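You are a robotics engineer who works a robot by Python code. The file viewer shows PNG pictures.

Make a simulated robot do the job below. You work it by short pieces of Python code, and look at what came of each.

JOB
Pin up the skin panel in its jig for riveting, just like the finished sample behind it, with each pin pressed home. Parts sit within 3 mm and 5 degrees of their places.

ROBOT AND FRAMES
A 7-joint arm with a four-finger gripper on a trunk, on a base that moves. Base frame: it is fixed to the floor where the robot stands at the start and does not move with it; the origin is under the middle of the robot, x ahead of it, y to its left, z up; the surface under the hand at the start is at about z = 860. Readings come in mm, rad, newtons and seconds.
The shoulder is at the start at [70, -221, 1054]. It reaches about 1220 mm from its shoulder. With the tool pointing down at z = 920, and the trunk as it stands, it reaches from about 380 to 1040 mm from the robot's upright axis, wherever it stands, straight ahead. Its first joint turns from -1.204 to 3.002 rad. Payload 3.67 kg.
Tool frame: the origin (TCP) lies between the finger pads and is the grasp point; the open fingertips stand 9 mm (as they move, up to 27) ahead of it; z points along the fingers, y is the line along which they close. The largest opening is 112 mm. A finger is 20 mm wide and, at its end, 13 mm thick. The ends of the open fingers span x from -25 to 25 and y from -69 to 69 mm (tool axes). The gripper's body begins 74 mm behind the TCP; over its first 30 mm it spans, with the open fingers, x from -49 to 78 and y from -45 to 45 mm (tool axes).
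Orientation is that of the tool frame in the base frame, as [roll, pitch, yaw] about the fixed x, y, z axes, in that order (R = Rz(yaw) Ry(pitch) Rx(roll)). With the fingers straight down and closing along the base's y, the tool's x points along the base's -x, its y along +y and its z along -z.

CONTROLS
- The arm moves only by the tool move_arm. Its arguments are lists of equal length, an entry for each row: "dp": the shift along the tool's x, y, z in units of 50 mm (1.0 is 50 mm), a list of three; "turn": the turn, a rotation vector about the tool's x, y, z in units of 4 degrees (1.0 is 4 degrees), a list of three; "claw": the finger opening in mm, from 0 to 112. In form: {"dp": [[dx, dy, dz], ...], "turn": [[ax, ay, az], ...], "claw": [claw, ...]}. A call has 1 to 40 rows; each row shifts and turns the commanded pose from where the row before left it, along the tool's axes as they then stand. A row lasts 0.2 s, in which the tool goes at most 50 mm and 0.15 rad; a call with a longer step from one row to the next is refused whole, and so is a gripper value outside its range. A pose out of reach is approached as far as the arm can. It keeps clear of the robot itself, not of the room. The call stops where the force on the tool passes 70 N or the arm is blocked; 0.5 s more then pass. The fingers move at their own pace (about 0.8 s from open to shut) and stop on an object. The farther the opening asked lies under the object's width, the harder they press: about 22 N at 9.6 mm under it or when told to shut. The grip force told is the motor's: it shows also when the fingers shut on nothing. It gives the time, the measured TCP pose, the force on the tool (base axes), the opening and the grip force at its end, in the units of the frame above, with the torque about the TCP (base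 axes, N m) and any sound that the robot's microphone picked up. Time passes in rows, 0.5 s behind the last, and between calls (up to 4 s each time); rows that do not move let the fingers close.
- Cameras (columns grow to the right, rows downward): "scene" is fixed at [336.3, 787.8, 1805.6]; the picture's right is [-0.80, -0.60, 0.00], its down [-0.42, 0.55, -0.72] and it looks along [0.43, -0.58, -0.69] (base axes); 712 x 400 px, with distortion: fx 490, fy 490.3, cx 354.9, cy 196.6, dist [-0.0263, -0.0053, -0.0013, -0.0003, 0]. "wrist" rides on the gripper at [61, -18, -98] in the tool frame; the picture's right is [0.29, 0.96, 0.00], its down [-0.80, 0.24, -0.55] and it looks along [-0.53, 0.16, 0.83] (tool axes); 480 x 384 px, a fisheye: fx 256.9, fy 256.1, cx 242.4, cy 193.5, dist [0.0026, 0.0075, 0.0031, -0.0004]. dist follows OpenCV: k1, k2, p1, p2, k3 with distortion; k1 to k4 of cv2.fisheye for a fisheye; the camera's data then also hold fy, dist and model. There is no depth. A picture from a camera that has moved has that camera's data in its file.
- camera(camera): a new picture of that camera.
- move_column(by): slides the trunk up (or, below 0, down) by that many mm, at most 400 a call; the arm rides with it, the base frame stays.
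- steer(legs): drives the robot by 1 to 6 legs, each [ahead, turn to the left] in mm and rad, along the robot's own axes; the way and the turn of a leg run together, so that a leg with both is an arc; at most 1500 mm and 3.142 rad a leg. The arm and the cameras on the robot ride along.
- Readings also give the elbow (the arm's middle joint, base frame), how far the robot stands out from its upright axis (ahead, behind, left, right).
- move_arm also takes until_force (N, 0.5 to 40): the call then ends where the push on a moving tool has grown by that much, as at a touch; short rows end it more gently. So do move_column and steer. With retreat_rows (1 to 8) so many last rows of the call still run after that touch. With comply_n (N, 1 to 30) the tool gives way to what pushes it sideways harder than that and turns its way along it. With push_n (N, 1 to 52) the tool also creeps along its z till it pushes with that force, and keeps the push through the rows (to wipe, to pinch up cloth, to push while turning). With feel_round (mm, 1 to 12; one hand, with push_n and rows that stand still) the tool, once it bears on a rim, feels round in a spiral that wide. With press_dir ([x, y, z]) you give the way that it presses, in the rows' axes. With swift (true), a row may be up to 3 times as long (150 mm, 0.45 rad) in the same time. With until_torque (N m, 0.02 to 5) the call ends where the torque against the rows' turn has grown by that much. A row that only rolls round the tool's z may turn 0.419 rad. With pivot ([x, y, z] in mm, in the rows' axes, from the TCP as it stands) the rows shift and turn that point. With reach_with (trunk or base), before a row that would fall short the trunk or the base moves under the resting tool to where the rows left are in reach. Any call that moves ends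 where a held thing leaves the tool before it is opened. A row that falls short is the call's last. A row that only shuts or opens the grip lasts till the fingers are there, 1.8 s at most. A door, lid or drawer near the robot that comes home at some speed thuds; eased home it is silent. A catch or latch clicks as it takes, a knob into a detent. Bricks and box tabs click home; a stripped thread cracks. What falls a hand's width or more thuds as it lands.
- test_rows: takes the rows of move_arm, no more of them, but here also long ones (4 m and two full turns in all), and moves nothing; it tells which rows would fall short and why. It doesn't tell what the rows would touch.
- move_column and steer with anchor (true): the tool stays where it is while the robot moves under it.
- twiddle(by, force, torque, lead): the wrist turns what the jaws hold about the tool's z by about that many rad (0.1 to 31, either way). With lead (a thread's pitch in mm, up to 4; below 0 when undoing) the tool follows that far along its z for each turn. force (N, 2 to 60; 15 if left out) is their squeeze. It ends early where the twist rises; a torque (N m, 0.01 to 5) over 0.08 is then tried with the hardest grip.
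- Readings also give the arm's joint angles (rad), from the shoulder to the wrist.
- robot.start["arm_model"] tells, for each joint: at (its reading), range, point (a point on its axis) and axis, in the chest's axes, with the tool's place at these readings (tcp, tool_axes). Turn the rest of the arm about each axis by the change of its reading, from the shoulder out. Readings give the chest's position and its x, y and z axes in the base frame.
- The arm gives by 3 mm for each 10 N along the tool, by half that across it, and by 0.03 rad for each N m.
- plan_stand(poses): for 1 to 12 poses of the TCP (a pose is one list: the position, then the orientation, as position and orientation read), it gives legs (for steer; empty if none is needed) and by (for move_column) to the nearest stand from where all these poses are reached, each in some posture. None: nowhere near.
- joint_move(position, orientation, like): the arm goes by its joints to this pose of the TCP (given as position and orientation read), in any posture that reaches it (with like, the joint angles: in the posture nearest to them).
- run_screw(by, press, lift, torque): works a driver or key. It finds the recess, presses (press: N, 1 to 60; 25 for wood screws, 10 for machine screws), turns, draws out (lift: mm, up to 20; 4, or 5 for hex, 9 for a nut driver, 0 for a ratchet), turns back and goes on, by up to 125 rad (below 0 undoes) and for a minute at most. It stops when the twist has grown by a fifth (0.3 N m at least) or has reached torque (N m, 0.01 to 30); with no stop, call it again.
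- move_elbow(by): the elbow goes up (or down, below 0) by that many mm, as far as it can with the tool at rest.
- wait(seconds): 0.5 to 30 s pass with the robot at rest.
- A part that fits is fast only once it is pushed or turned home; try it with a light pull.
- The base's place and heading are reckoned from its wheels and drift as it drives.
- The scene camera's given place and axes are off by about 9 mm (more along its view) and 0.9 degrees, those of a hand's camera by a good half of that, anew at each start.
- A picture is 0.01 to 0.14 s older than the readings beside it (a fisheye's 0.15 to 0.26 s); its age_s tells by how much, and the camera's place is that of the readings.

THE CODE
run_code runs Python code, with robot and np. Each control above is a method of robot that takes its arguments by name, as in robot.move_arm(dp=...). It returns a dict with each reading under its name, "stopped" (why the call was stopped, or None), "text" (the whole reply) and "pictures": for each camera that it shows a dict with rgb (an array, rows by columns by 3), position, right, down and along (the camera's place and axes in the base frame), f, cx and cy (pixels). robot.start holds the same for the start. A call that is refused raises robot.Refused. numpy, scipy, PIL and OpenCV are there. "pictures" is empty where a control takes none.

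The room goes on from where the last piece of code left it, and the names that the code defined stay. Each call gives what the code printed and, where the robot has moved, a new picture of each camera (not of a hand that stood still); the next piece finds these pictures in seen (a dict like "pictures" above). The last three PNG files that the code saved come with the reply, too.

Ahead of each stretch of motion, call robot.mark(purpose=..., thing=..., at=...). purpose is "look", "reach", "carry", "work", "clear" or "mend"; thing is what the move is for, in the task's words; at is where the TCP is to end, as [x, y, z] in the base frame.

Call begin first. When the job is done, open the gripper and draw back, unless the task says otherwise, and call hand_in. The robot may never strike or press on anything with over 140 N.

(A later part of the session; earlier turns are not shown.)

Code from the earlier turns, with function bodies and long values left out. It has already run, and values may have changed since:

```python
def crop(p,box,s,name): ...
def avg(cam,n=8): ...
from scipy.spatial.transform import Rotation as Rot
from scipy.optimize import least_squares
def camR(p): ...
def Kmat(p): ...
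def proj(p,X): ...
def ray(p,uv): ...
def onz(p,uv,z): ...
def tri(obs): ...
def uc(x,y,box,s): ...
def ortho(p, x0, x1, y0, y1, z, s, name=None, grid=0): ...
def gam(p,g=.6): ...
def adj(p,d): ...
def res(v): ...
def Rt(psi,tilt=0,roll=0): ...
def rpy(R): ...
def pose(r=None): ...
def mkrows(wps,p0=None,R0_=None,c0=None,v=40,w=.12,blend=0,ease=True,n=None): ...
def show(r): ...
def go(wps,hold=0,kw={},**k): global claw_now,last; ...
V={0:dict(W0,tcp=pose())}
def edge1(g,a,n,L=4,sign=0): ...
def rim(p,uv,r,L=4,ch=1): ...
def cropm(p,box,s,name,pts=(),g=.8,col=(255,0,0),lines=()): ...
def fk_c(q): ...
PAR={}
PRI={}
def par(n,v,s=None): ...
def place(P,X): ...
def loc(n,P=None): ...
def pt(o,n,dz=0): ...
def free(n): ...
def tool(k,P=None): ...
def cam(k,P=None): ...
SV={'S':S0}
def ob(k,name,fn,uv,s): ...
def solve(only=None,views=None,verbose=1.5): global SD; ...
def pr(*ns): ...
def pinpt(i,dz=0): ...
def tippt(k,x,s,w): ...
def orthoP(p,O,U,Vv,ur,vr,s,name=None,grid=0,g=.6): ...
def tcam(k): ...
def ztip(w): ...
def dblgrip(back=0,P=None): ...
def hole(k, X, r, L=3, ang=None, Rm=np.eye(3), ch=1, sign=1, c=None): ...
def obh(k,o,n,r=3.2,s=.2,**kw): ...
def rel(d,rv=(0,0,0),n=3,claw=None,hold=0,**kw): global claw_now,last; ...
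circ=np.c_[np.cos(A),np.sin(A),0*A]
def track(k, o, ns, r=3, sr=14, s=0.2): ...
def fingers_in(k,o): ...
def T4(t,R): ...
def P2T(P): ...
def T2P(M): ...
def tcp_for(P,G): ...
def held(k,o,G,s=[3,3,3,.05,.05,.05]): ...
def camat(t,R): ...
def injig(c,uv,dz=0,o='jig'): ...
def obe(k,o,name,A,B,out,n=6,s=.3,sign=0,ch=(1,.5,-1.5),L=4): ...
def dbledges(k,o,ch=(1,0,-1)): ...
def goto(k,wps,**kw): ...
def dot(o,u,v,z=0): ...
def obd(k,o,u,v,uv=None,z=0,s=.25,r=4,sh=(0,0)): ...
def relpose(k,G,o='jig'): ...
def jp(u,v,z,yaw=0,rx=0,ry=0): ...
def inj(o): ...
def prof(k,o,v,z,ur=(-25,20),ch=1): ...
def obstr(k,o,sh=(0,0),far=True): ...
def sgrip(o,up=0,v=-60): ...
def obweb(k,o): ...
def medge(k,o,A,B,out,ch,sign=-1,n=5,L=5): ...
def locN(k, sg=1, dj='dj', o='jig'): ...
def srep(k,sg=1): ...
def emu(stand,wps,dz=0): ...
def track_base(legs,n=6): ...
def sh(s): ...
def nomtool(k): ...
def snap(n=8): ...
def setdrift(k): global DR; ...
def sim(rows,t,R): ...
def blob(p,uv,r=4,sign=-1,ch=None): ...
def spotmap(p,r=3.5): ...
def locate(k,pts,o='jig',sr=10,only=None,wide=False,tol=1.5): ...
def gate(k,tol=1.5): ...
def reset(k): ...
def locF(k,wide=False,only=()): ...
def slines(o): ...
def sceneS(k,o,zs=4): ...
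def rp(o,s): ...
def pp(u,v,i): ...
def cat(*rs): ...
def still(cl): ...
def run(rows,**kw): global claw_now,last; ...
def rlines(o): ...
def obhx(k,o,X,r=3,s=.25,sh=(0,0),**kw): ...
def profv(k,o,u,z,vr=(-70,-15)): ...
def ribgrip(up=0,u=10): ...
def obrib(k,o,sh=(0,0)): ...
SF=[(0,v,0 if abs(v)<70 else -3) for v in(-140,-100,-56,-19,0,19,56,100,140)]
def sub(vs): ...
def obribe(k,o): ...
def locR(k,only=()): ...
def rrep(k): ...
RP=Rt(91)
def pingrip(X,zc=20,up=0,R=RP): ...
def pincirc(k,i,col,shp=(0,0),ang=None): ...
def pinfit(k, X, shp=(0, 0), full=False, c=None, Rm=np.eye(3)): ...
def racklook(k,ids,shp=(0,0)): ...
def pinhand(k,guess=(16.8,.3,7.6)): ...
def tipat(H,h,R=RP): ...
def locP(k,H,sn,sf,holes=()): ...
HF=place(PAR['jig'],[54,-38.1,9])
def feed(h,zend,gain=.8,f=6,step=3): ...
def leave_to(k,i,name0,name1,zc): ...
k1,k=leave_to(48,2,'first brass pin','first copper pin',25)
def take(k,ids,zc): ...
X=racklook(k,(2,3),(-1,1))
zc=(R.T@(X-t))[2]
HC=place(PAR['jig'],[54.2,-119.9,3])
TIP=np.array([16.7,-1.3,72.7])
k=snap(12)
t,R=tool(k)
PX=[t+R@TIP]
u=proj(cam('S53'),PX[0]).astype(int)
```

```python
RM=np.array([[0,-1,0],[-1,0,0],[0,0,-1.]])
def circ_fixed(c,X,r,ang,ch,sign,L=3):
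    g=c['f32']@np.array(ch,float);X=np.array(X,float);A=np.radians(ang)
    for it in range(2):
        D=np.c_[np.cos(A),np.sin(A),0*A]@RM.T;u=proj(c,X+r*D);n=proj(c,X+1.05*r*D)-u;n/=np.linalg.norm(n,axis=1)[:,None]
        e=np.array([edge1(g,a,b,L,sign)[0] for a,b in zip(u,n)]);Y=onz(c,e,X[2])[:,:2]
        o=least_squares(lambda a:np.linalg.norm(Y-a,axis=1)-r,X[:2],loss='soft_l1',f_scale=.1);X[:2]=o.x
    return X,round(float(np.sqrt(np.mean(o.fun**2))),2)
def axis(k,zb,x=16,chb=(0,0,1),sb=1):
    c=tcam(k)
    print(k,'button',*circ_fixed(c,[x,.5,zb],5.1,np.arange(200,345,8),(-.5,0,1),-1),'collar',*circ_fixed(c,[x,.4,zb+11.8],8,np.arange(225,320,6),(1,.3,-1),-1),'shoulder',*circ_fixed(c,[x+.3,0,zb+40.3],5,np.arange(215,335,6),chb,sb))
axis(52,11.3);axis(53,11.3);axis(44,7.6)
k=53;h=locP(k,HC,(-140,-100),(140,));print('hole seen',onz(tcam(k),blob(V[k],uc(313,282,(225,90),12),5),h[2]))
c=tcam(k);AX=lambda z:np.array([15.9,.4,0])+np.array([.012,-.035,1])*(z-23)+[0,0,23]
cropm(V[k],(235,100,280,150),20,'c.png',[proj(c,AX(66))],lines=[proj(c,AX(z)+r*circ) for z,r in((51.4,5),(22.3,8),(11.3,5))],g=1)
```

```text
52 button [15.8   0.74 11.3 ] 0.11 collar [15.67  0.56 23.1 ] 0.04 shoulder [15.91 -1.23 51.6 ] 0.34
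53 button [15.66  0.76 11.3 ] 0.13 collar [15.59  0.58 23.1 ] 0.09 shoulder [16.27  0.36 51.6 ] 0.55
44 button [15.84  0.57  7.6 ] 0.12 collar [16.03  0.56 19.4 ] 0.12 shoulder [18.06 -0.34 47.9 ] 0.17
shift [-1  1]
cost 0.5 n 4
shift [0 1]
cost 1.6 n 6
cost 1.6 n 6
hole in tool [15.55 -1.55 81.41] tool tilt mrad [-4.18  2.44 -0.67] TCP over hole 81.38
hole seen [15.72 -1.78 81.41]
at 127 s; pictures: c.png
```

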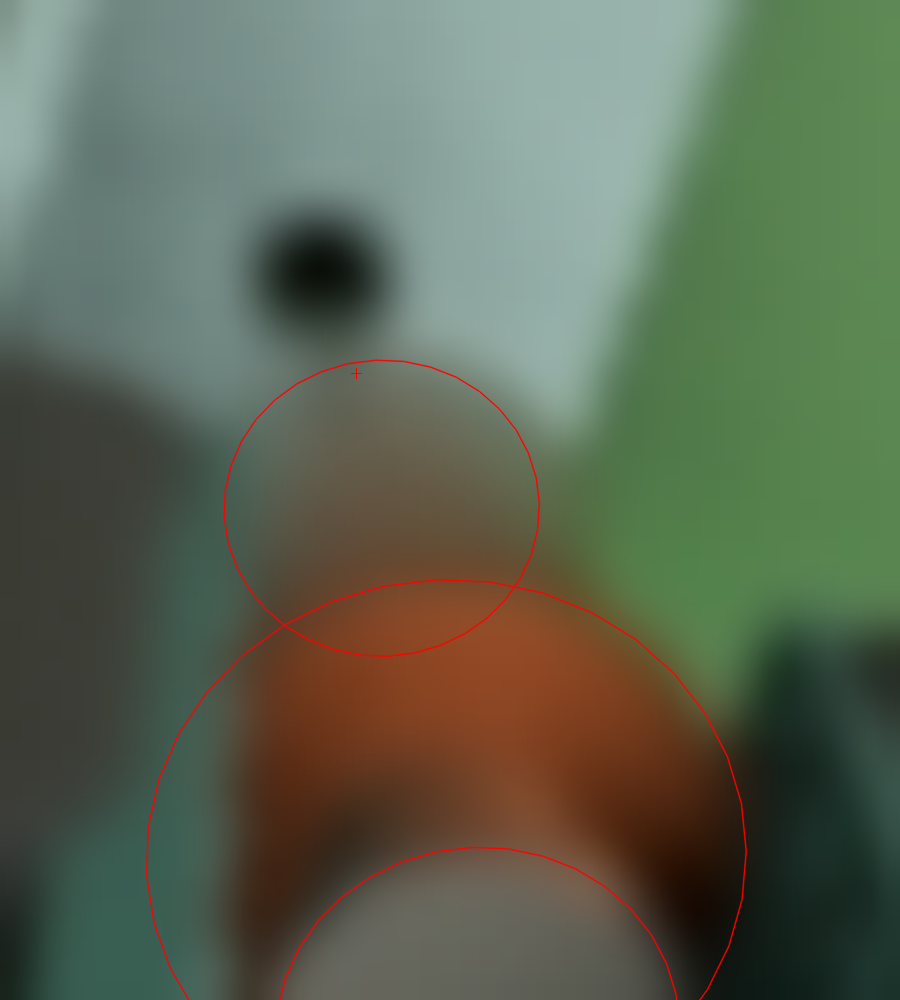

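```python
def feed2(h,tip,col,zend,f=6):
    d=(h[:2]-tip[:2])*.85;e=(np.array(tip[:2])-col)*.85;a=h[2]-tip[2]-3
    P=[[*d,a/2],[0,0,a/2],[0,0,3],[0,0,3],[0,0,2]];rest=h[2]-zend-a-8;n=max(2,int(np.ceil(rest/3)))
    P+=[[*(e/2 if i<2 else e*0),rest/n] for i in range(n)]
    return run(dict(dp=(np.array(P,float)/50).tolist(),turn=[[0,0,0]]*len(P),claw=[0.]*len(P)),until_force=f)
feed2(np.array([15.65,-1.7,81.4]),np.array([16.2,-.8,66.5]),[15.7,.5],49)
k=snap();h=locP(k,HC,(-140,-100),(140,));axis(k,11.3)
cropm(V[k],(225,90,295,170),12,'c.png',lines=[proj(cam(k),HC+2.8*circ)],g=.8)
```

```text
stop stopped in row 9: the force on the tool changed by as much as was asked; the commanded pose now lies on the row's line, as far along as the tool got |pos [764.9, 68.2, 950.7] ori [3.139, -0.001, -1.545] F [-0.3, 0.2, 1.2] T [0.04, 0.07, -0.02] w 15.8 g 19.6 q [2.677, -0.171, -0.401, 2.066, 0.475, -0.756, -1.689] elb [414.4, 87.8, 1499.5] base [56.4, 35.8, 0.57] chest [56.4, 33.8, 1055.9] ["joints allow a turn about the tool's z of: [0.349, -2.618]", "stopped in row 9: the force on the tool changed by as much as was asked; the commanded pose now lies on the row's line, as far along as the tool got"]
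wrist std 2.5596688
view 54
shift [1 0]
cost 0.1 n 4
shift [0 1]
cost 0.2 n 6
cost 0.2 n 6
hole in tool [16.27 -0.33 57.19] tool tilt mrad [-3.04  1.54  1.23] TCP over hole 57.17
54 button [15.81  0.71 11.3 ] 0.14 collar [15.63  0.55 23.1 ] 0.06 shoulder [14.52  0.74 51.6 ] 0.12
at 129 s; pictures: scene, wrist, c.png
```

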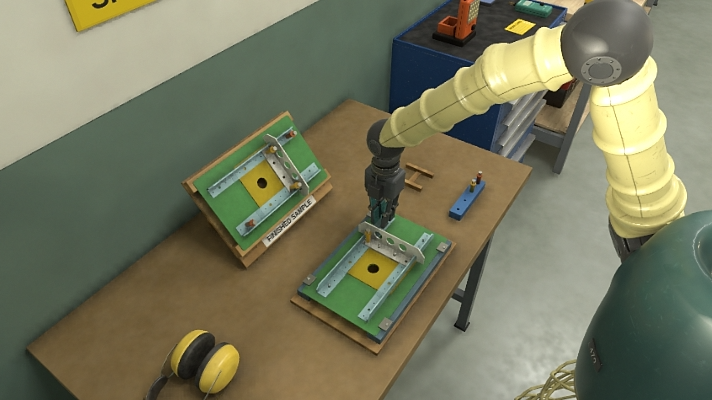

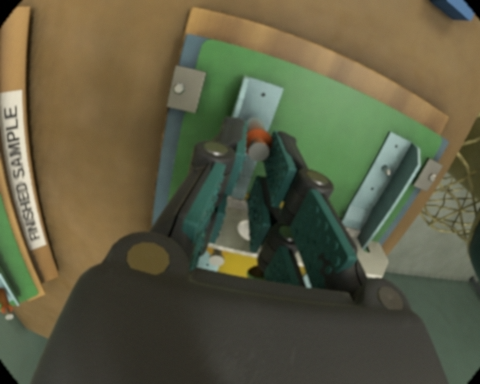

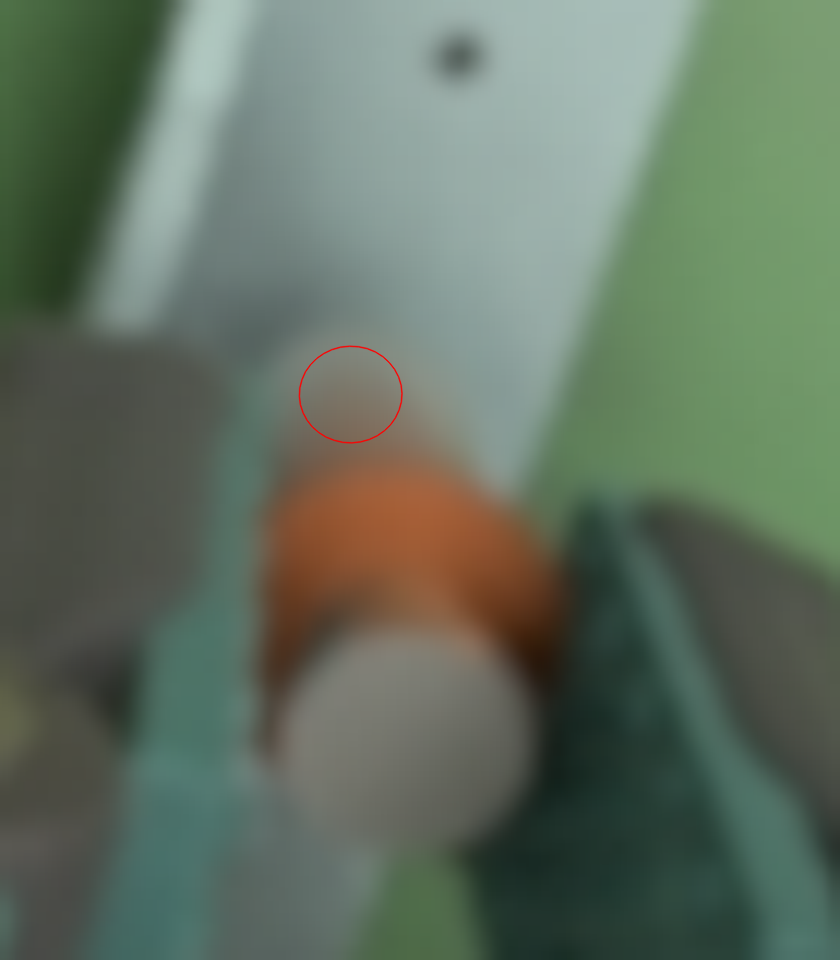

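```python
def press(k,H,loc_,name,d=(0,0)):
    robot.mark(purpose='work',thing=name,at=(tool(k)[0]-[0,0,5.8]).tolist())
    r=rel([d[0],d[1],11.5],n=5,hold=2);k=snap();h1=locP(k,H,*loc_)
    if 'snap' not in r['text']: print('NO SNAP');return k
    rel([0,0,-(r['mean force'][2]+5.5)*.385],n=2,hold=2);k=snap();h2=locP(k,H,*loc_);print('rise under pull %.2f'%(h2[2]-h1[2]));return k
k=press(54,HC,((-140,-100),(140,)),'first copper pin',(.3,-.5));axis(k,11.3)
```

```text
stop None |pos [766.6, 69.5, 944.5] ori [3.141, -0.007, -1.546] F [-0.9, 0.5, 12.4] T [-0.16, 0.03, -0.02] w 15.8 g 19.9 q [2.667, -0.169, -0.398, 2.068, 0.473, -0.74, -1.686] elb [417.6, 88.8, 1497.8] base [56.4, 35.8, 0.57] chest [55.4, 34.3, 1055.7] ['mean force: [-0.87, 0.56, 12.1]', "joints allow a turn about the tool's z of: [0.349, -2.618]", 'heard: snap']
wrist std 2.578803
view 55
shift [0 2]
cost 0.8 n 4
shift [0 1]
cost 1.1 n 6
cost 1.1 n 6
hole in tool [15.96  0.77 50.61] tool tilt mrad [-0.06  7.39  0.28] TCP over hole 50.49
stop None |pos [766.6, 69.5, 944.6] ori [3.14, 0.0, -1.544] F [1.4, -0.3, -5.4] T [0.05, -0.03, 0.02] w 15.8 g 20.3 q [2.672, -0.164, -0.396, 2.07, 0.473, -0.742, -1.688] elb [417.4, 87.1, 1499.6] base [56.4, 35.8, 0.57] chest [56.5, 32.9, 1056.0] ['mean force: [1.04, -0.88, -4.19]', "joints allow a turn about the tool's z of: [0.349, -2.618]"]
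wrist std 4.0114594
view 56
shift [0 1]
cost 0.5 n 4
shift [-1  1]
cost 0.9 n 6
cost 0.9 n 6
hole in tool [16.13  0.67 50.48] tool tilt mrad [-2.25  0.7  -0.44] TCP over hole 50.47
rise under pull -0.12
56 button [15.75  0.47 11.3 ] 0.13 collar [15.53  0.54 23.1 ] 0.05 shoulder [16.65  2.6  51.6 ] 0.53
at 131 s; pictures: scene, wrist
```

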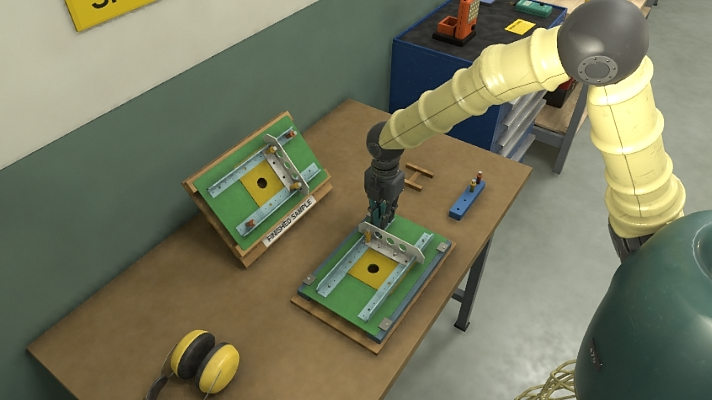

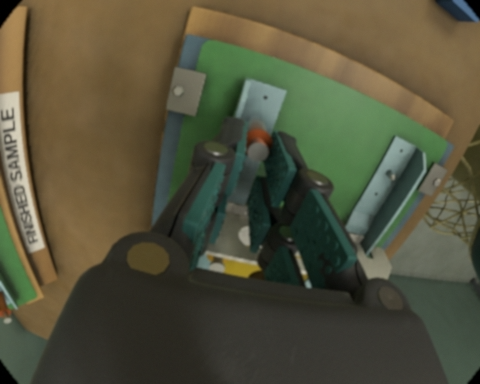

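```python
k1,k=leave_to(56,3,'first copper pin','second brass pin',21.3)
def pingrip(X,zc=20,up=0,R=RP): return np.array(X)+[0,0,-13.7+up]-R@[16.5,.5,zc],R
def take(k,ids,zc):
    X=racklook(k,ids,(-1,1));t,R=pingrip(X,zc);assert np.abs(t-tool(k)[0])[:2].max()<5
    goto(k,[(t+[0,0,16],R,29),(t,R,27)],v=12,blend=.5)
    k=snap();X=racklook(k,ids,(-1,1));t,R=pingrip(X,zc);t1,R1=tool(k);d=R1.T@(t-t1);print('off',d);assert np.abs(d).max()<3.5
    run(dict(dp=[(d/50).tolist()]+[[0,0,0]]*4,turn=[[0,0,0]]*5,claw=[23.,19.,8.,0.,0.]))
    return snap()
c=cam(k);u=proj(c,pinpt(3,-11)(PAR)+[0,-6.5,0]).astype(int);px=c['f32'][u[1],u[0]];print(px);assert px[0]>px[2]+30
k=take(k,(3,4),21.3)
u,u2,_,_=pinfit(k,pinpt(4)(PAR),(-1,1),True);ob(k,'pb4',pinpt(4),u,.6);ob(k,'pc4',pinpt(4,-11),u2,.6);PRI['v%d'%k][1][:]=[3,3,.7,.002,.002,.004];solve(['v%d'%k],[k])
t,R=tool(k);print('rack hole in tool',R.T@(pinpt(3,-40.5)(PAR)-t));zb=(R.T@(pinpt(3)(PAR)-t))[2];axis(k,zb)
cropm(V[k],(190,0,350,200),6,'a.png');cropm(V[k1],(150,0,440,220),5,'b.png')
```

```text
stop None |pos [768.0, 69.2, 992.0] ori [3.137, 0.0, -1.545] F [-0.8, -0.1, -0.4] T [0.0, 0.02, 0.0] w 29.8 g 0.0 q [2.73, -0.19, -0.419, 2.039, 0.447, -0.84, -1.669] elb [389.0, 81.4, 1511.5] base [56.4, 35.8, 0.57] chest [56.3, 33.0, 1055.7] ["joints allow a turn about the tool's z of: [0.175, -2.618]"]
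wrist std 2.6646593
view 57
stop None |pos [646.8, -183.7, 957.2] ori [3.137, 0.0, -1.545] F [0.7, -0.2, -0.3] T [0.02, 0.04, 0.02] w 29.8 g 0.1 q [2.847, -0.045, -0.829, 2.389, 0.424, -0.632, -2.183] elb [382.9, -24.8, 1547.8] base [56.4, 35.7, 0.57] chest [56.3, 32.9, 1056.4] ["joints allow a turn about the tool's z of: [1.222, -1.047]"]
wrist std 4.232129
view 58
[180.5  145.38  55.12]
58 button [ 647.09 -208.24  918.49] r 5.21 0.35 collar [ 647.29 -208.42  907.49] r 8.08 0.05
58 button [ 648.04 -250.31  918.49] r 5.07 0.05 collar [ 647.68 -250.34  907.49] r 8.20 0.04
cost 0.6 n 8
v58 [-1.1993, -0.3651, 0.1745, 0.0, -0.0, -0.0001] +- [0.255, 0.219, 0.615, 0.002, 0.002, 0.004]
collar top in tool [17.81 -2.39 48.44]
stop None |pos [649.7, -187.5, 925.5] ori [-3.136, 0.002, -1.545] F [-0.3, -0.6, -0.4] T [0.01, 0.0, 0.02] w 26.1 g 0.1 q [2.824, 0.016, -0.805, 2.405, 0.435, -0.539, -2.19] elb [411.5, -45.5, 1541.9] base [56.4, 35.8, 0.57] chest [56.2, 32.8, 1056.4] ["joints allow a turn about the tool's z of: [1.92, -1.222]"]
wrist std 2.8347588
view 59
59 button [ 646.91 -208.63  918.49] r 5.30 0.14 collar [ 647.02 -209.03  907.49] r 8.03 0.10
59 button [ 647.55 -250.95  918.49] r 5.23 0.20 collar [ 647.53 -250.99  907.49] r 8.19 0.05
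cost 0.5 n 8
v59 [-0.9602, 0.2154, 0.0598, -0.0, -0.0001, -0.0008] +- [0.217, 0.185, 0.542, 0.002, 0.002, 0.003]
collar top in tool [15.18  0.36 18.32]
off [-1.34 -0.24 -0.26]
stop None |pos [650.5, -183.0, 925.9] ori [-3.133, -0.004, -1.544] F [-0.6, 0.1, -0.4] T [0.02, 0.01, -0.02] w 15.5 g 20.7 q [2.822, 0.012, -0.801, 2.407, 0.436, -0.534, -2.187] elb [407.5, -44.9, 1542.2] base [56.4, 35.8, 0.57] chest [56.2, 32.8, 1056.4] ['mean force: [0.03, 0.22, -0.23]', "joints allow a turn about the tool's z of: [1.92, -1.222]"]
wrist std 3.041818
view 60
60 button [ 647.36 -248.42  918.49] r 5.19 0.17 collar [ 647.21 -248.43  907.49] r 8.25 0.06
cost 0.4 n 4
rack hole in tool [15.75  1.81 47.86]
60 button [15.89  0.24  7.36] 0.12 collar [15.76  0.55 19.16] 0.04 shoulder [16.28 -0.07 47.66] 0.27
at 140 s; pictures: scene, wrist, a.png, b.png
```

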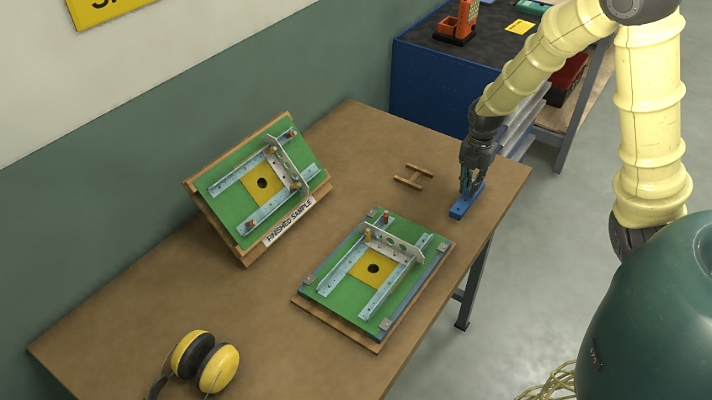

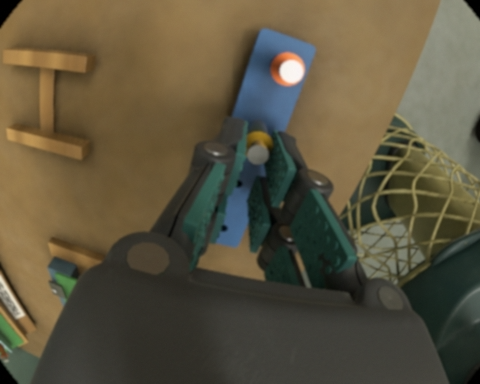

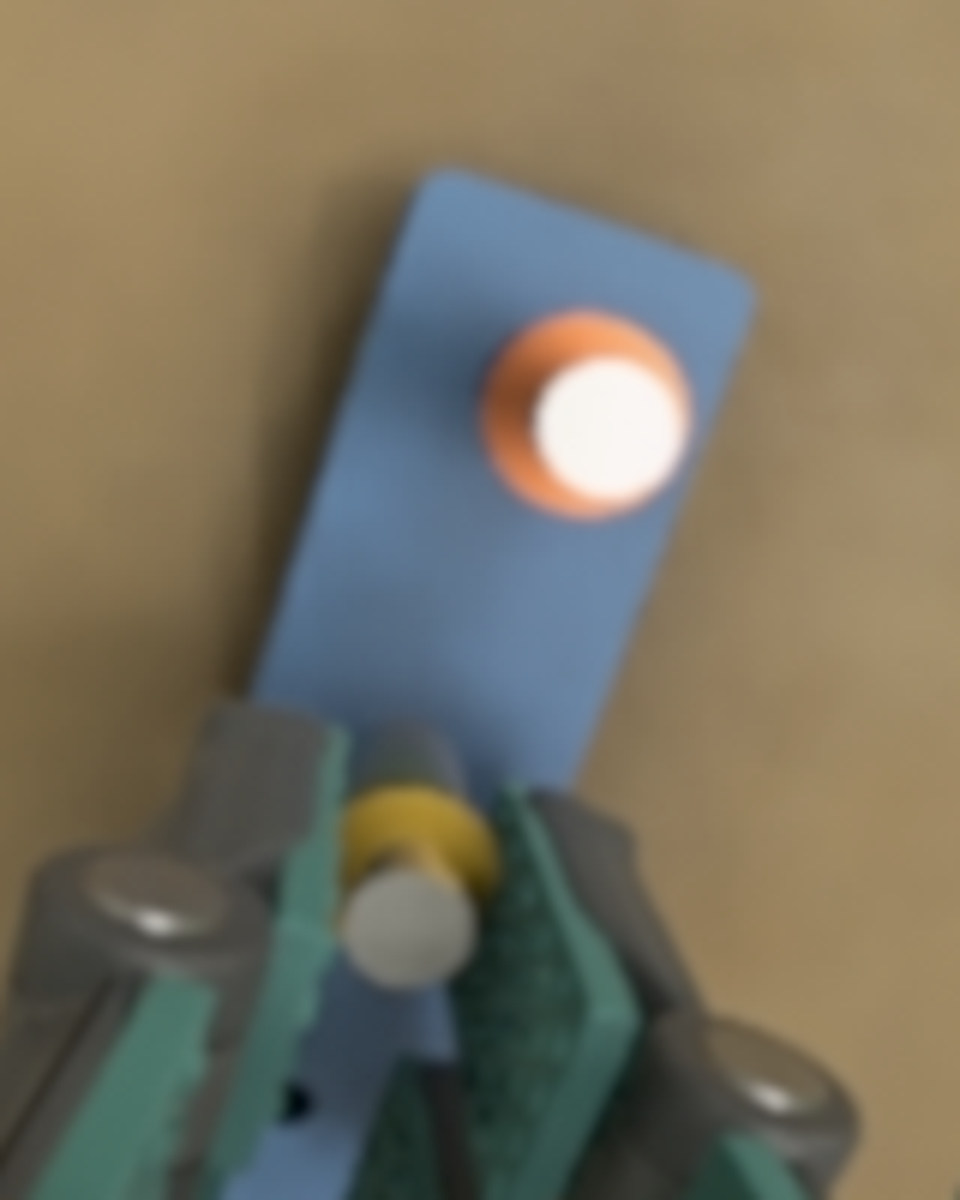

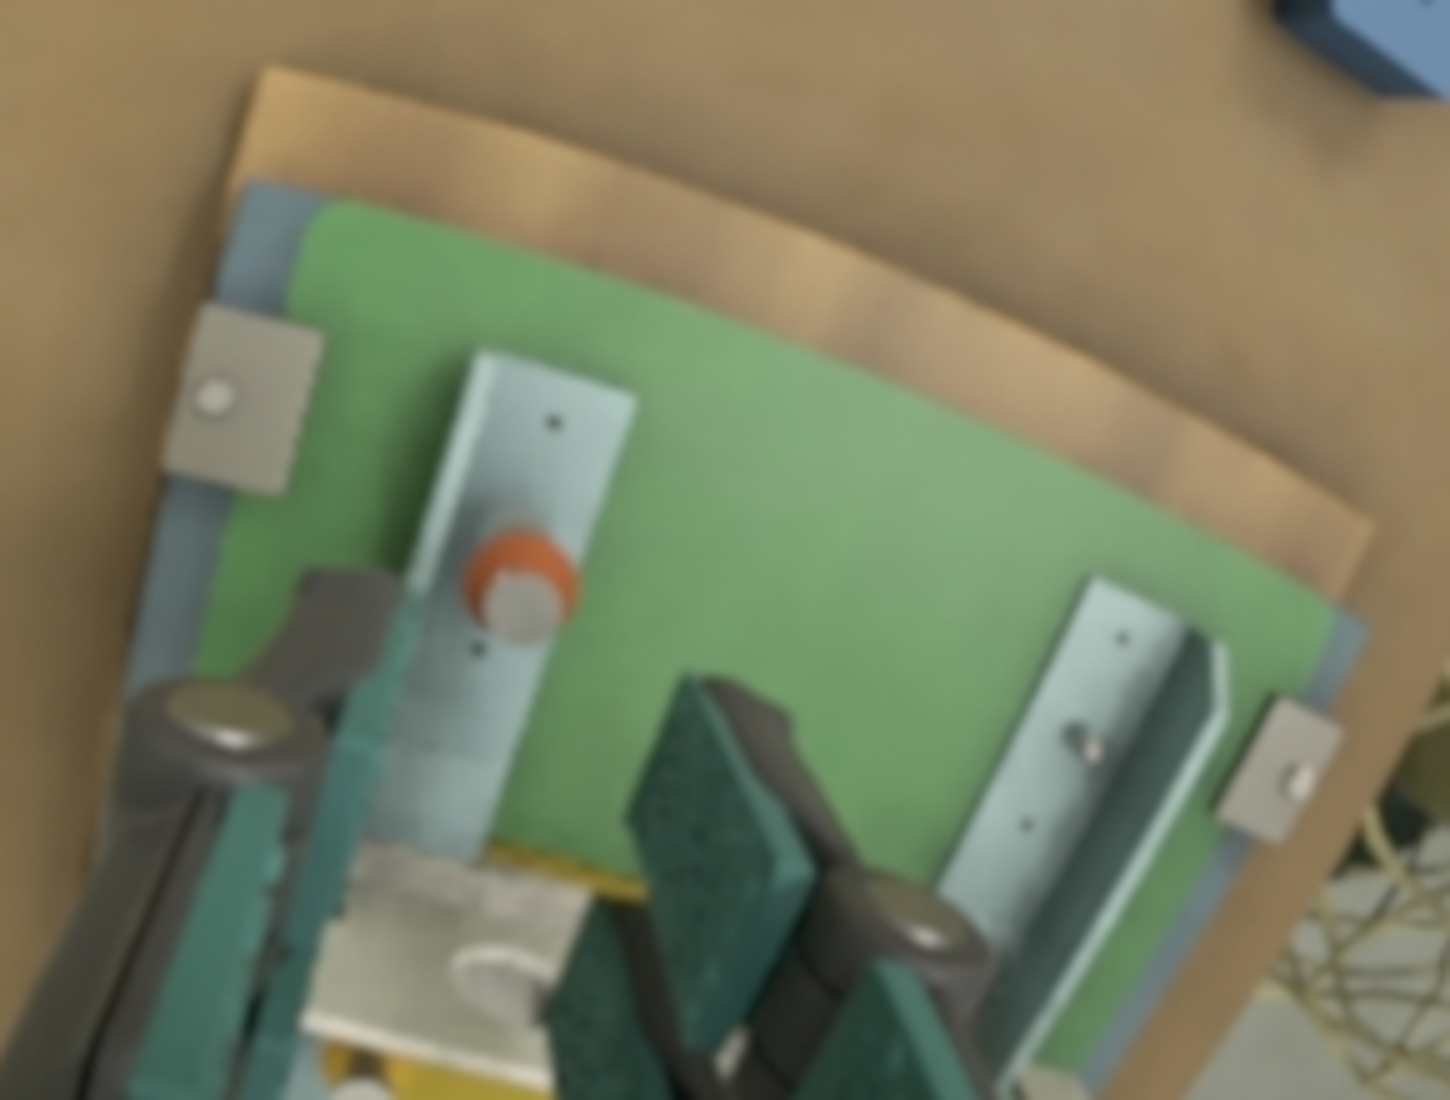

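```python
HN=place(PAR['jig'],[-53.9,-37.9,9]);TIP=np.array([16.1,1.3,68.8])
robot.mark(purpose='carry',thing='second brass pin',at=tipat(HN,-21)[0].tolist())
t,R=tool(60)
wp=[(t+[0,0,45],R),(t+[2,25,78],RP),(tipat(HN,62)[0]+[0,-55,0],RP),tipat(HN,58),tipat(HN,8)]
print(robot.test_rows(**mkrows(wp,p0=t,R0_=R,v=28,blend=.5))['text'])
goto(60,wp,v=28,blend=.5)
k=snap(12)
cropm(V[k],(0,0,480,384),3,'a.png',[proj(cam(k),dot(o,*X)(PAR)) for X in SF for o in('sN','sF')])
t,R=tool(k);axis(k,7.4)
cropm(V[k],(235,100,280,150),20,'c.png',[proj(cam(k),t+R@TIP)],g=.7)
```

```text
every row is in reach
stop None |pos [657.6, 147.6, 977.6] ori [3.139, -0.003, -1.543] F [0.5, 0.2, -0.8] T [0.0, 0.0, -0.02] w 15.5 g 20.8 q [2.868, -0.206, -0.134, 2.201, 0.354, -0.724, -1.379] elb [327.0, 65.5, 1535.6] base [56.4, 35.8, 0.57] chest [56.1, 33.1, 1056.3] ["joints allow a turn about the tool's z of: [0.175, -2.967]"]
wrist std 2.8930008
view 61
61 button [16.11  0.12  7.4 ] 0.12 collar [15.83  0.58 19.2 ] 0.04 shoulder [14.14  1.01 47.7 ] 0.62
at 144 s; pictures: scene, wrist, a.png, c.png
```

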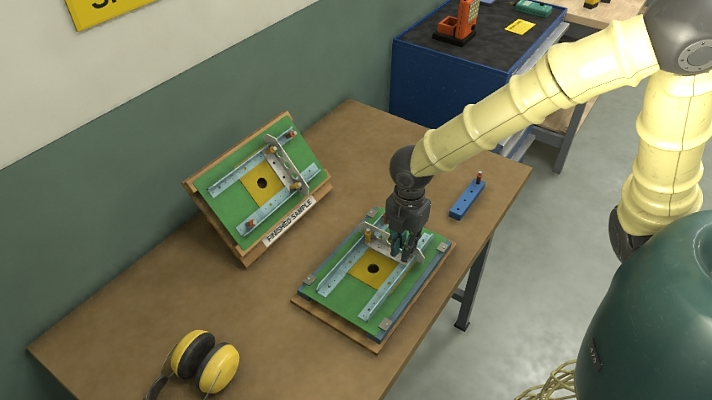

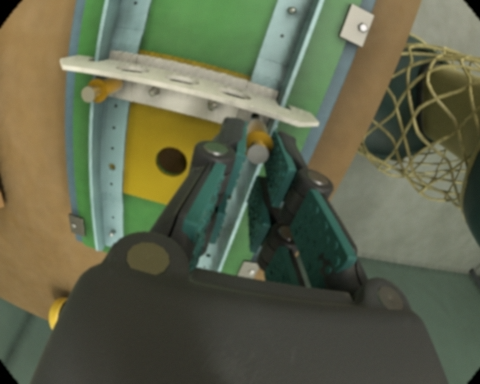

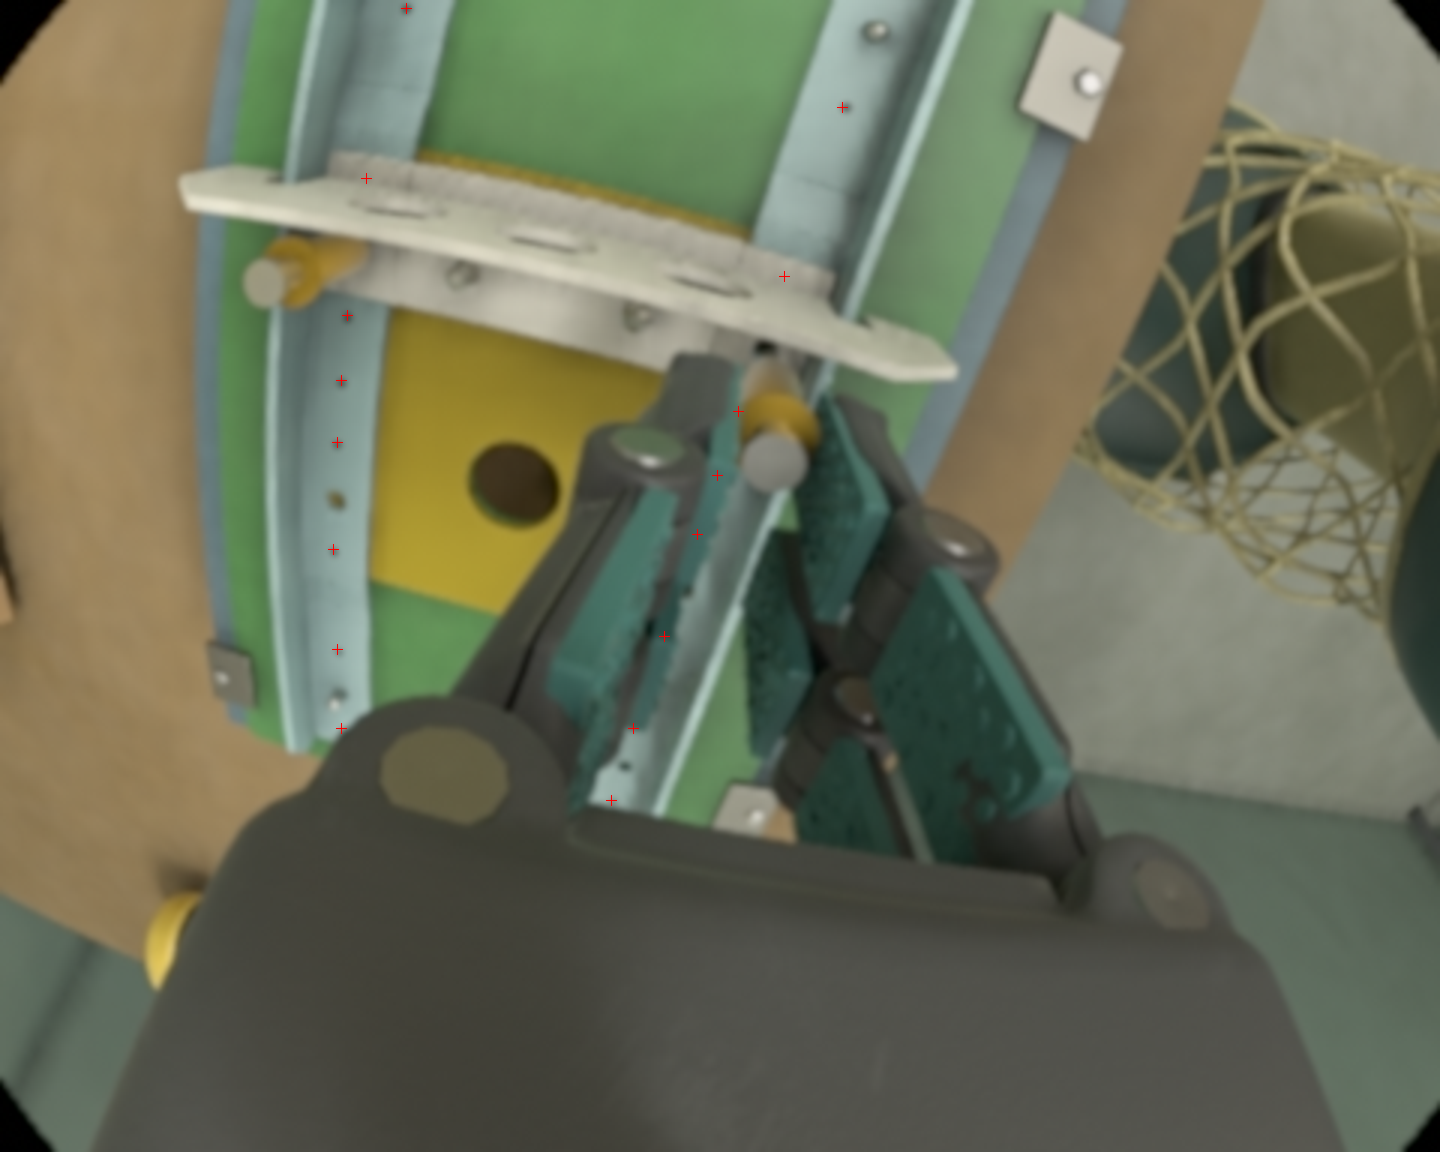

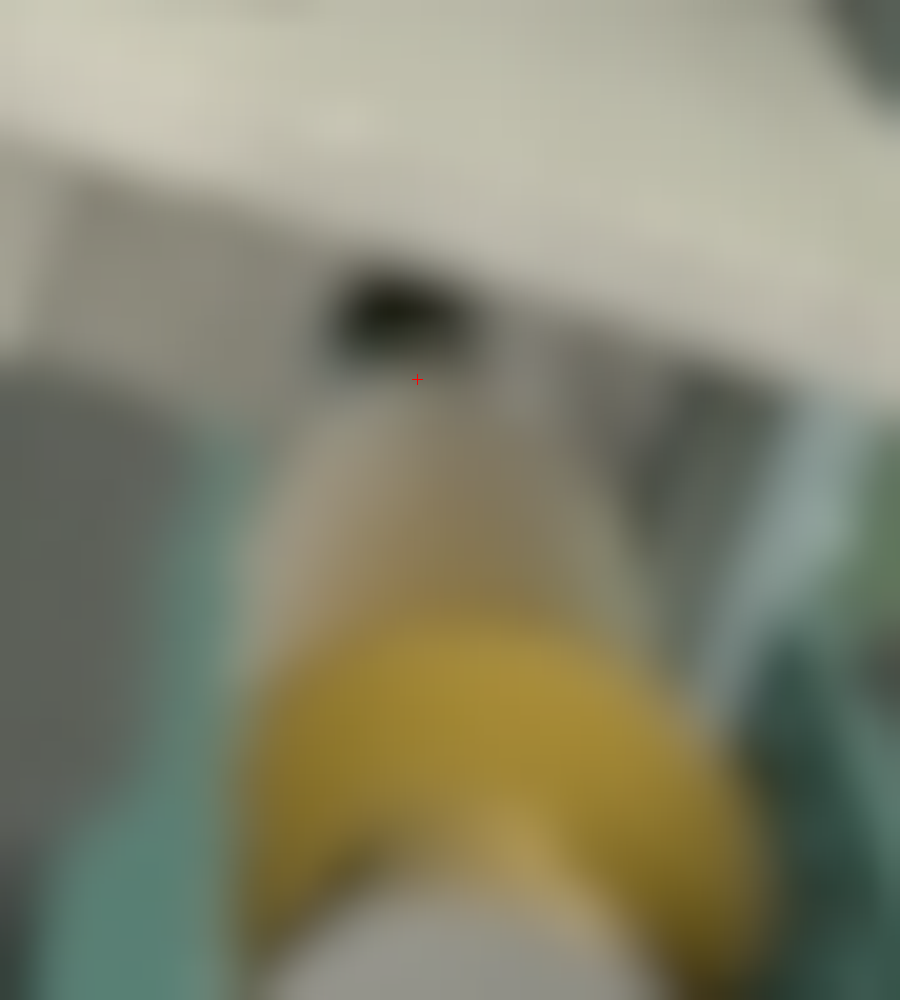

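```python
LN=((-100,),(19,0,-19,-56,-100))
def locP(k,H,sn,sf,holes=()):
    first=True
    for o,s in sorted((('sN',sn),('sF',sf)),key=lambda a:-len(a[1])):
        if not s: continue
        try: locate(k,sub(s),o,sr=6 if first else 2)
        except AssertionError:
            if not first or len(s)>2: raise
        first=False
    for o,X,r in holes: obhx(k,o,X,r,s=.35)
    solve(['v%d'%k],[k]);gate(k);t,R=tool(k);h=R.T@(H-t);print('hole in tool',h,'tool tilt mrad',Rot.from_matrix(RP.T@R).as_rotvec()*1000);return h
h=locP(61,HN,*LN);assert np.abs(h-[15.5,1,77]).max()<3
feed2(h,np.array([14.9,1.4,68.8]),[15.8,.55],45)
k=snap();h=locP(k,HN,*LN);axis(k,7.4)
cropm(V[k],(40,0,360,260),4,'a.png',lines=[proj(cam(k),HN+3.3*circ)],g=.7)
```

```text
shift [0 1]
cost 0.5 n 10
shift [1 0]
cost 1.7 n 12
cost 1.7 n 12
hole in tool [15.28  1.64 77.06] tool tilt mrad [-2.09  2.62 -0.56]
stop stopped in row 11: the force on the tool changed by as much as was asked; the commanded pose now lies on the row's line, as far along as the tool got |pos [656.2, 147.4, 952.5] ori [3.139, -0.002, -1.543] F [-0.1, 0.3, -0.1] T [0.02, 0.0, -0.04] w 15.5 g 20.3 q [2.831, -0.19, -0.122, 2.217, 0.358, -0.667, -1.379] elb [345.7, 64.1, 1530.6] base [56.4, 35.8, 0.57] chest [56.1, 33.0, 1056.3] ["joints allow a turn about the tool's z of: [0.175, -2.967]", "stopped in row 11: the force on the tool changed by as much as was asked; the commanded pose now lies on the row's line, as far along as the tool got"]
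wrist std 4.1215963
view 62
shift [1 1]
cost 0.7 n 10
shift [2 0]
cost 2.5 n 12
cost 2.5 n 12
hole in tool [16.4   1.29 52.32] tool tilt mrad [-2.93 -0.49 -1.41]
62 button [15.75  0.31  7.4 ] 0.14 collar [15.74  0.86 19.2 ] 0.04 shoulder [14.63 -0.46 47.7 ] 0.72
at 147 s; pictures: scene, wrist, a.png
```

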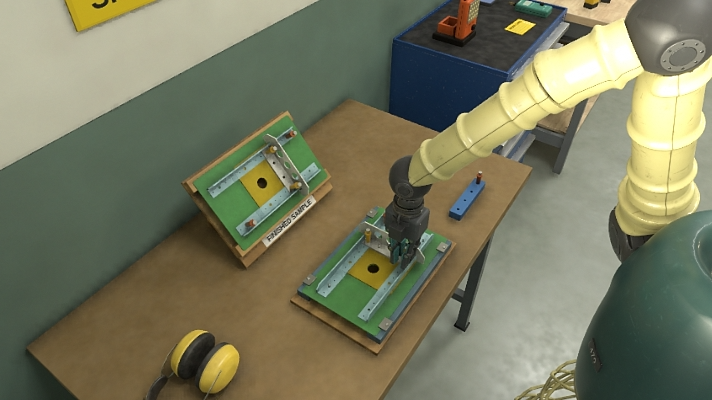

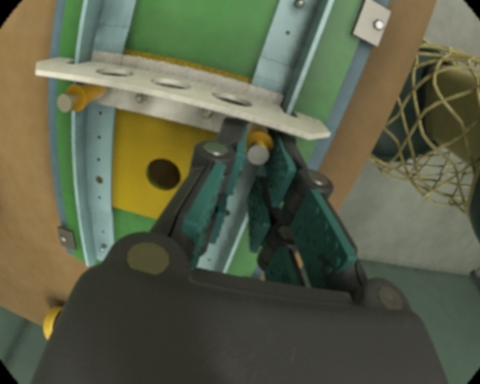

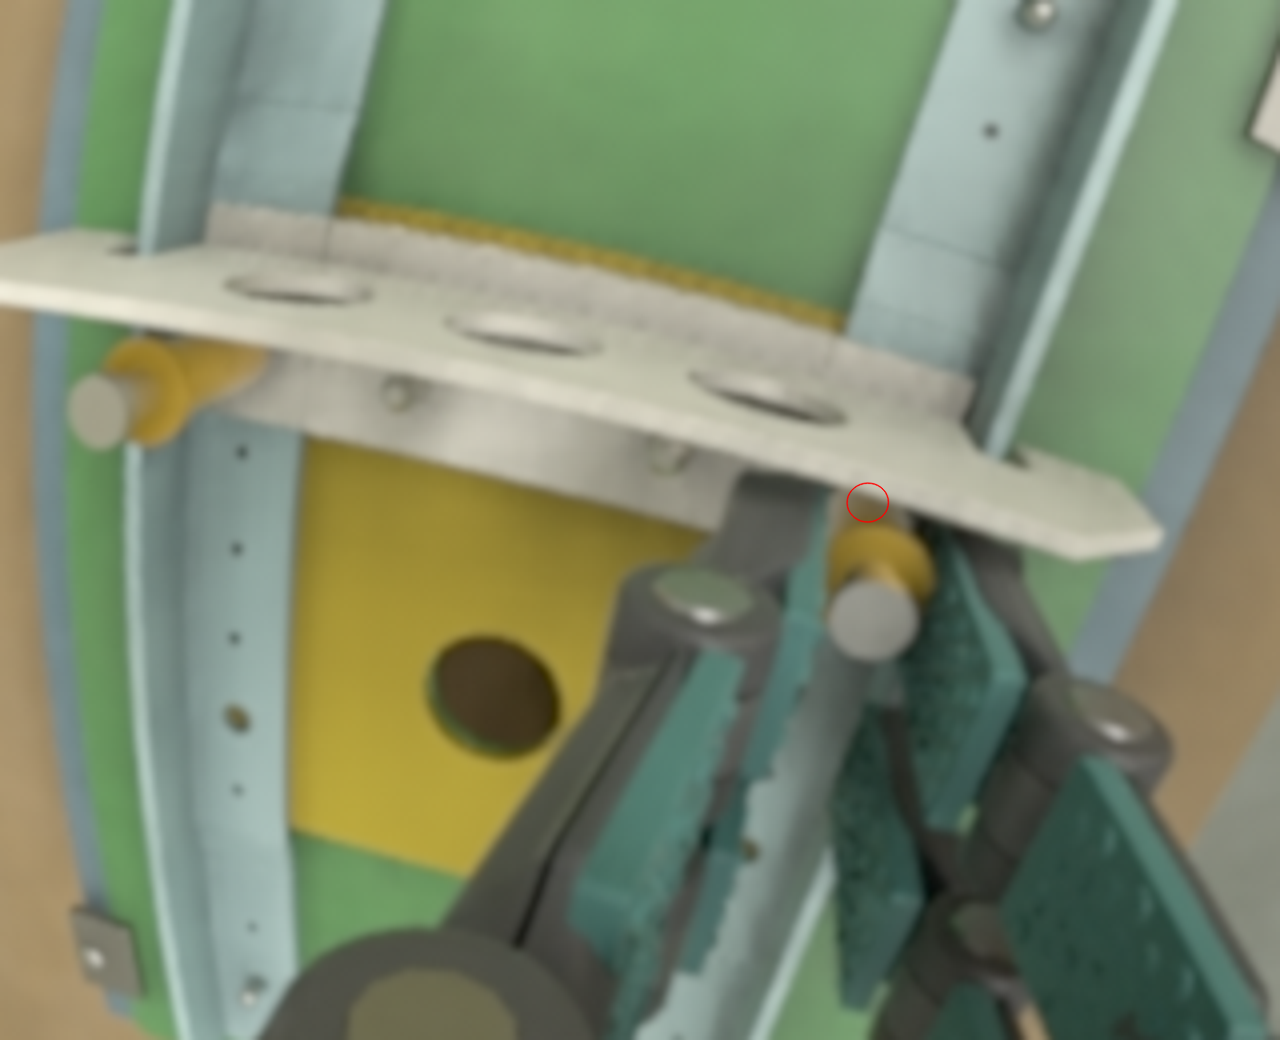

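```python
k=press(62,HN,LN,'second brass pin',(.3,.4));axis(k,7.4)
```

```text
stop None |pos [656.4, 149.1, 947.8] ori [3.139, -0.008, -1.545] F [-1.3, -0.2, 13.6] T [-0.22, 0.02, 0.01] w 15.5 g 20.2 q [2.82, -0.194, -0.119, 2.218, 0.356, -0.654, -1.374] elb [347.4, 71.4, 1527.7] base [56.4, 35.8, 0.57] chest [56.2, 35.0, 1054.4] ['mean force: [-0.41, -0.32, 13.44]', "joints allow a turn about the tool's z of: [0.349, -2.967]", 'heard: snap']
wrist std 4.7190366
view 63
shift [0 2]
cost 1.0 n 10
shift [ 1 -1]
cost 2.6 n 12
cost 2.6 n 12
hole in tool [16.35  0.79 46.64] tool tilt mrad [-1.57  6.64 -0.96]
stop None |pos [655.9, 148.7, 948.0] ori [3.141, 0.002, -1.544] F [2.4, -1.1, -5.1] T [0.07, -0.11, 0.03] w 15.5 g 20.6 q [2.826, -0.185, -0.117, 2.224, 0.356, -0.648, -1.375] elb [346.1, 65.0, 1533.0] base [56.4, 35.8, 0.57] chest [56.5, 34.5, 1055.3] ['mean force: [2.17, -0.11, -5.17]', "joints allow a turn about the tool's z of: [0.349, -2.967]"]
wrist std 2.8165221
view 64
shift [0 1]
cost 0.6 n 10
shift [1 0]
cost 1.4 n 12
cost 1.4 n 12
hole in tool [16.27  0.44 46.59] tool tilt mrad [-0.59 -2.46 -2.25]
rise under pull -0.05
64 button [15.65  0.59  7.4 ] 0.12 collar [15.66  0.84 19.2 ] 0.09 shoulder [13.54  0.3  47.7 ] 0.53
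at 149 s; pictures: scene, wrist
```

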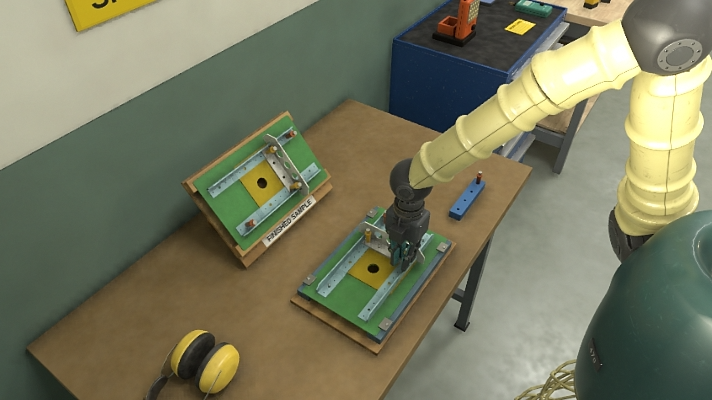

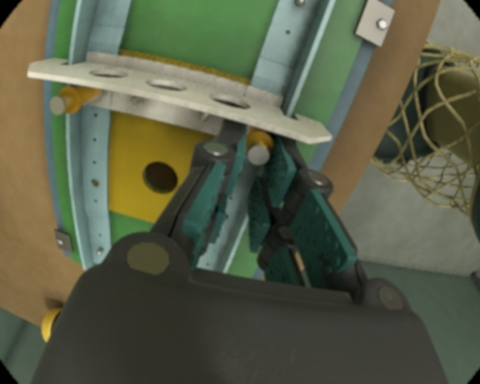

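```python
t,R=tool(64);print(robot.test_rows(**mkrows([(t+[0,0,45],RP),(pingrip(pinpt(4)(PAR),25,55)[0],RP),(pingrip(pinpt(4)(PAR),25)[0],RP)],p0=t,R0_=R))['text'])
k1,k=leave_to(64,4,'second brass pin','second copper pin',25)
c=cam(k);u=proj(c,pinpt(4,-11)(PAR)+[0,-6,0]).astype(int);px=c['f32'][u[1],u[0]];print(px);assert px[0]>px[2]+30
k=take(k,(4,),25)
t,R=tool(k);zb=(R.T@(pinpt(4)(PAR)-t))[2];axis(k,zb)
cropm(V[k],(190,0,350,220),5,'a.png');cropm(V[k1],(60,0,360,220),5,'b.png')
```

```text
every row is in reach
stop None |pos [655.3, 149.3, 993.8] ori [3.139, 0.004, -1.546] F [0.0, 1.0, 1.0] T [0.01, -0.01, 0.01] w 30.2 g 0.1 q [2.897, -0.194, -0.124, 2.192, 0.326, -0.75, -1.351] elb [313.5, 50.0, 1542.4] base [56.4, 35.8, 0.57] chest [56.0, 34.5, 1055.4] ["joints allow a turn about the tool's z of: [0.175, -2.967]"]
wrist std 3.1440628
view 65
stop None |pos [649.5, -226.4, 959.0] ori [3.139, 0.004, -1.546] F [0.1, 0.0, 0.0] T [-0.01, -0.02, -0.01] w 30.2 g 0.1 q [2.868, 0.014, -0.906, 2.363, 0.36, -0.63, -2.217] elb [388.6, -61.4, 1549.7] base [56.4, 35.7, 0.57] chest [56.1, 34.4, 1055.5] ["joints allow a turn about the tool's z of: [6.109, -0.873]"]
wrist std 4.925831
view 66
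[98.62 63.75 62.  ]
66 button [ 646.78 -248.91  918.49] r 5.22 0.19 collar [ 647.07 -249.46  907.49] r 7.66 0.10
cost 0.7 n 4
v66 [-0.2518, -1.5687, -0.0466, -0.0, -0.0, 0.0] +- [0.304, 0.368, 0.698, 0.002, 0.002, 0.004]
collar top in tool [16.36  0.12 51.52]
stop None |pos [649.3, -225.4, 930.4] ori [-3.139, -0.001, -1.542] F [-0.3, 0.0, -0.4] T [0.0, -0.01, -0.03] w 27.3 g 0.0 q [2.826, 0.052, -0.887, 2.381, 0.405, -0.553, -2.251] elb [418.5, -63.6, 1545.0] base [56.4, 35.8, 0.57] chest [56.1, 34.4, 1055.8] ["joints allow a turn about the tool's z of: [6.109, -1.047]"]
wrist std 2.6367946
view 67
67 button [ 645.76 -248.26  918.49] r 5.30 0.11 collar [ 645.95 -248.91  907.49] r 7.90 0.17
cost 1.3 n 4
v67 [0.7912, -2.1474, -0.0994, -0.0, -0.0001, -0.0] +- [0.268, 0.361, 0.696, 0.002, 0.002, 0.004]
collar top in tool [16.61  1.52 22.38]
off [0.16 0.94 0.04]
stop None |pos [649.2, -227.0, 930.1] ori [-3.141, -0.001, -1.542] F [0.2, -0.4, 0.2] T [0.02, -0.01, -0.01] w 15.5 g 19.9 q [2.827, 0.054, -0.888, 2.381, 0.403, -0.553, -2.251] elb [418.2, -64.1, 1541.6] base [56.4, 35.8, 0.57] chest [56.1, 34.3, 1055.8] ['mean force: [0.33, 0.08, 0.06]', "joints allow a turn about the tool's z of: [6.109, -1.047]"]
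wrist std 4.3726788
view 68
68 button [15.98  0.56 11.12] 0.12 collar [15.84  0.65 22.92] 0.04 shoulder [16.51  0.19 51.42] 0.26
at 158 s; pictures: scene, wrist, a.png, b.png
```

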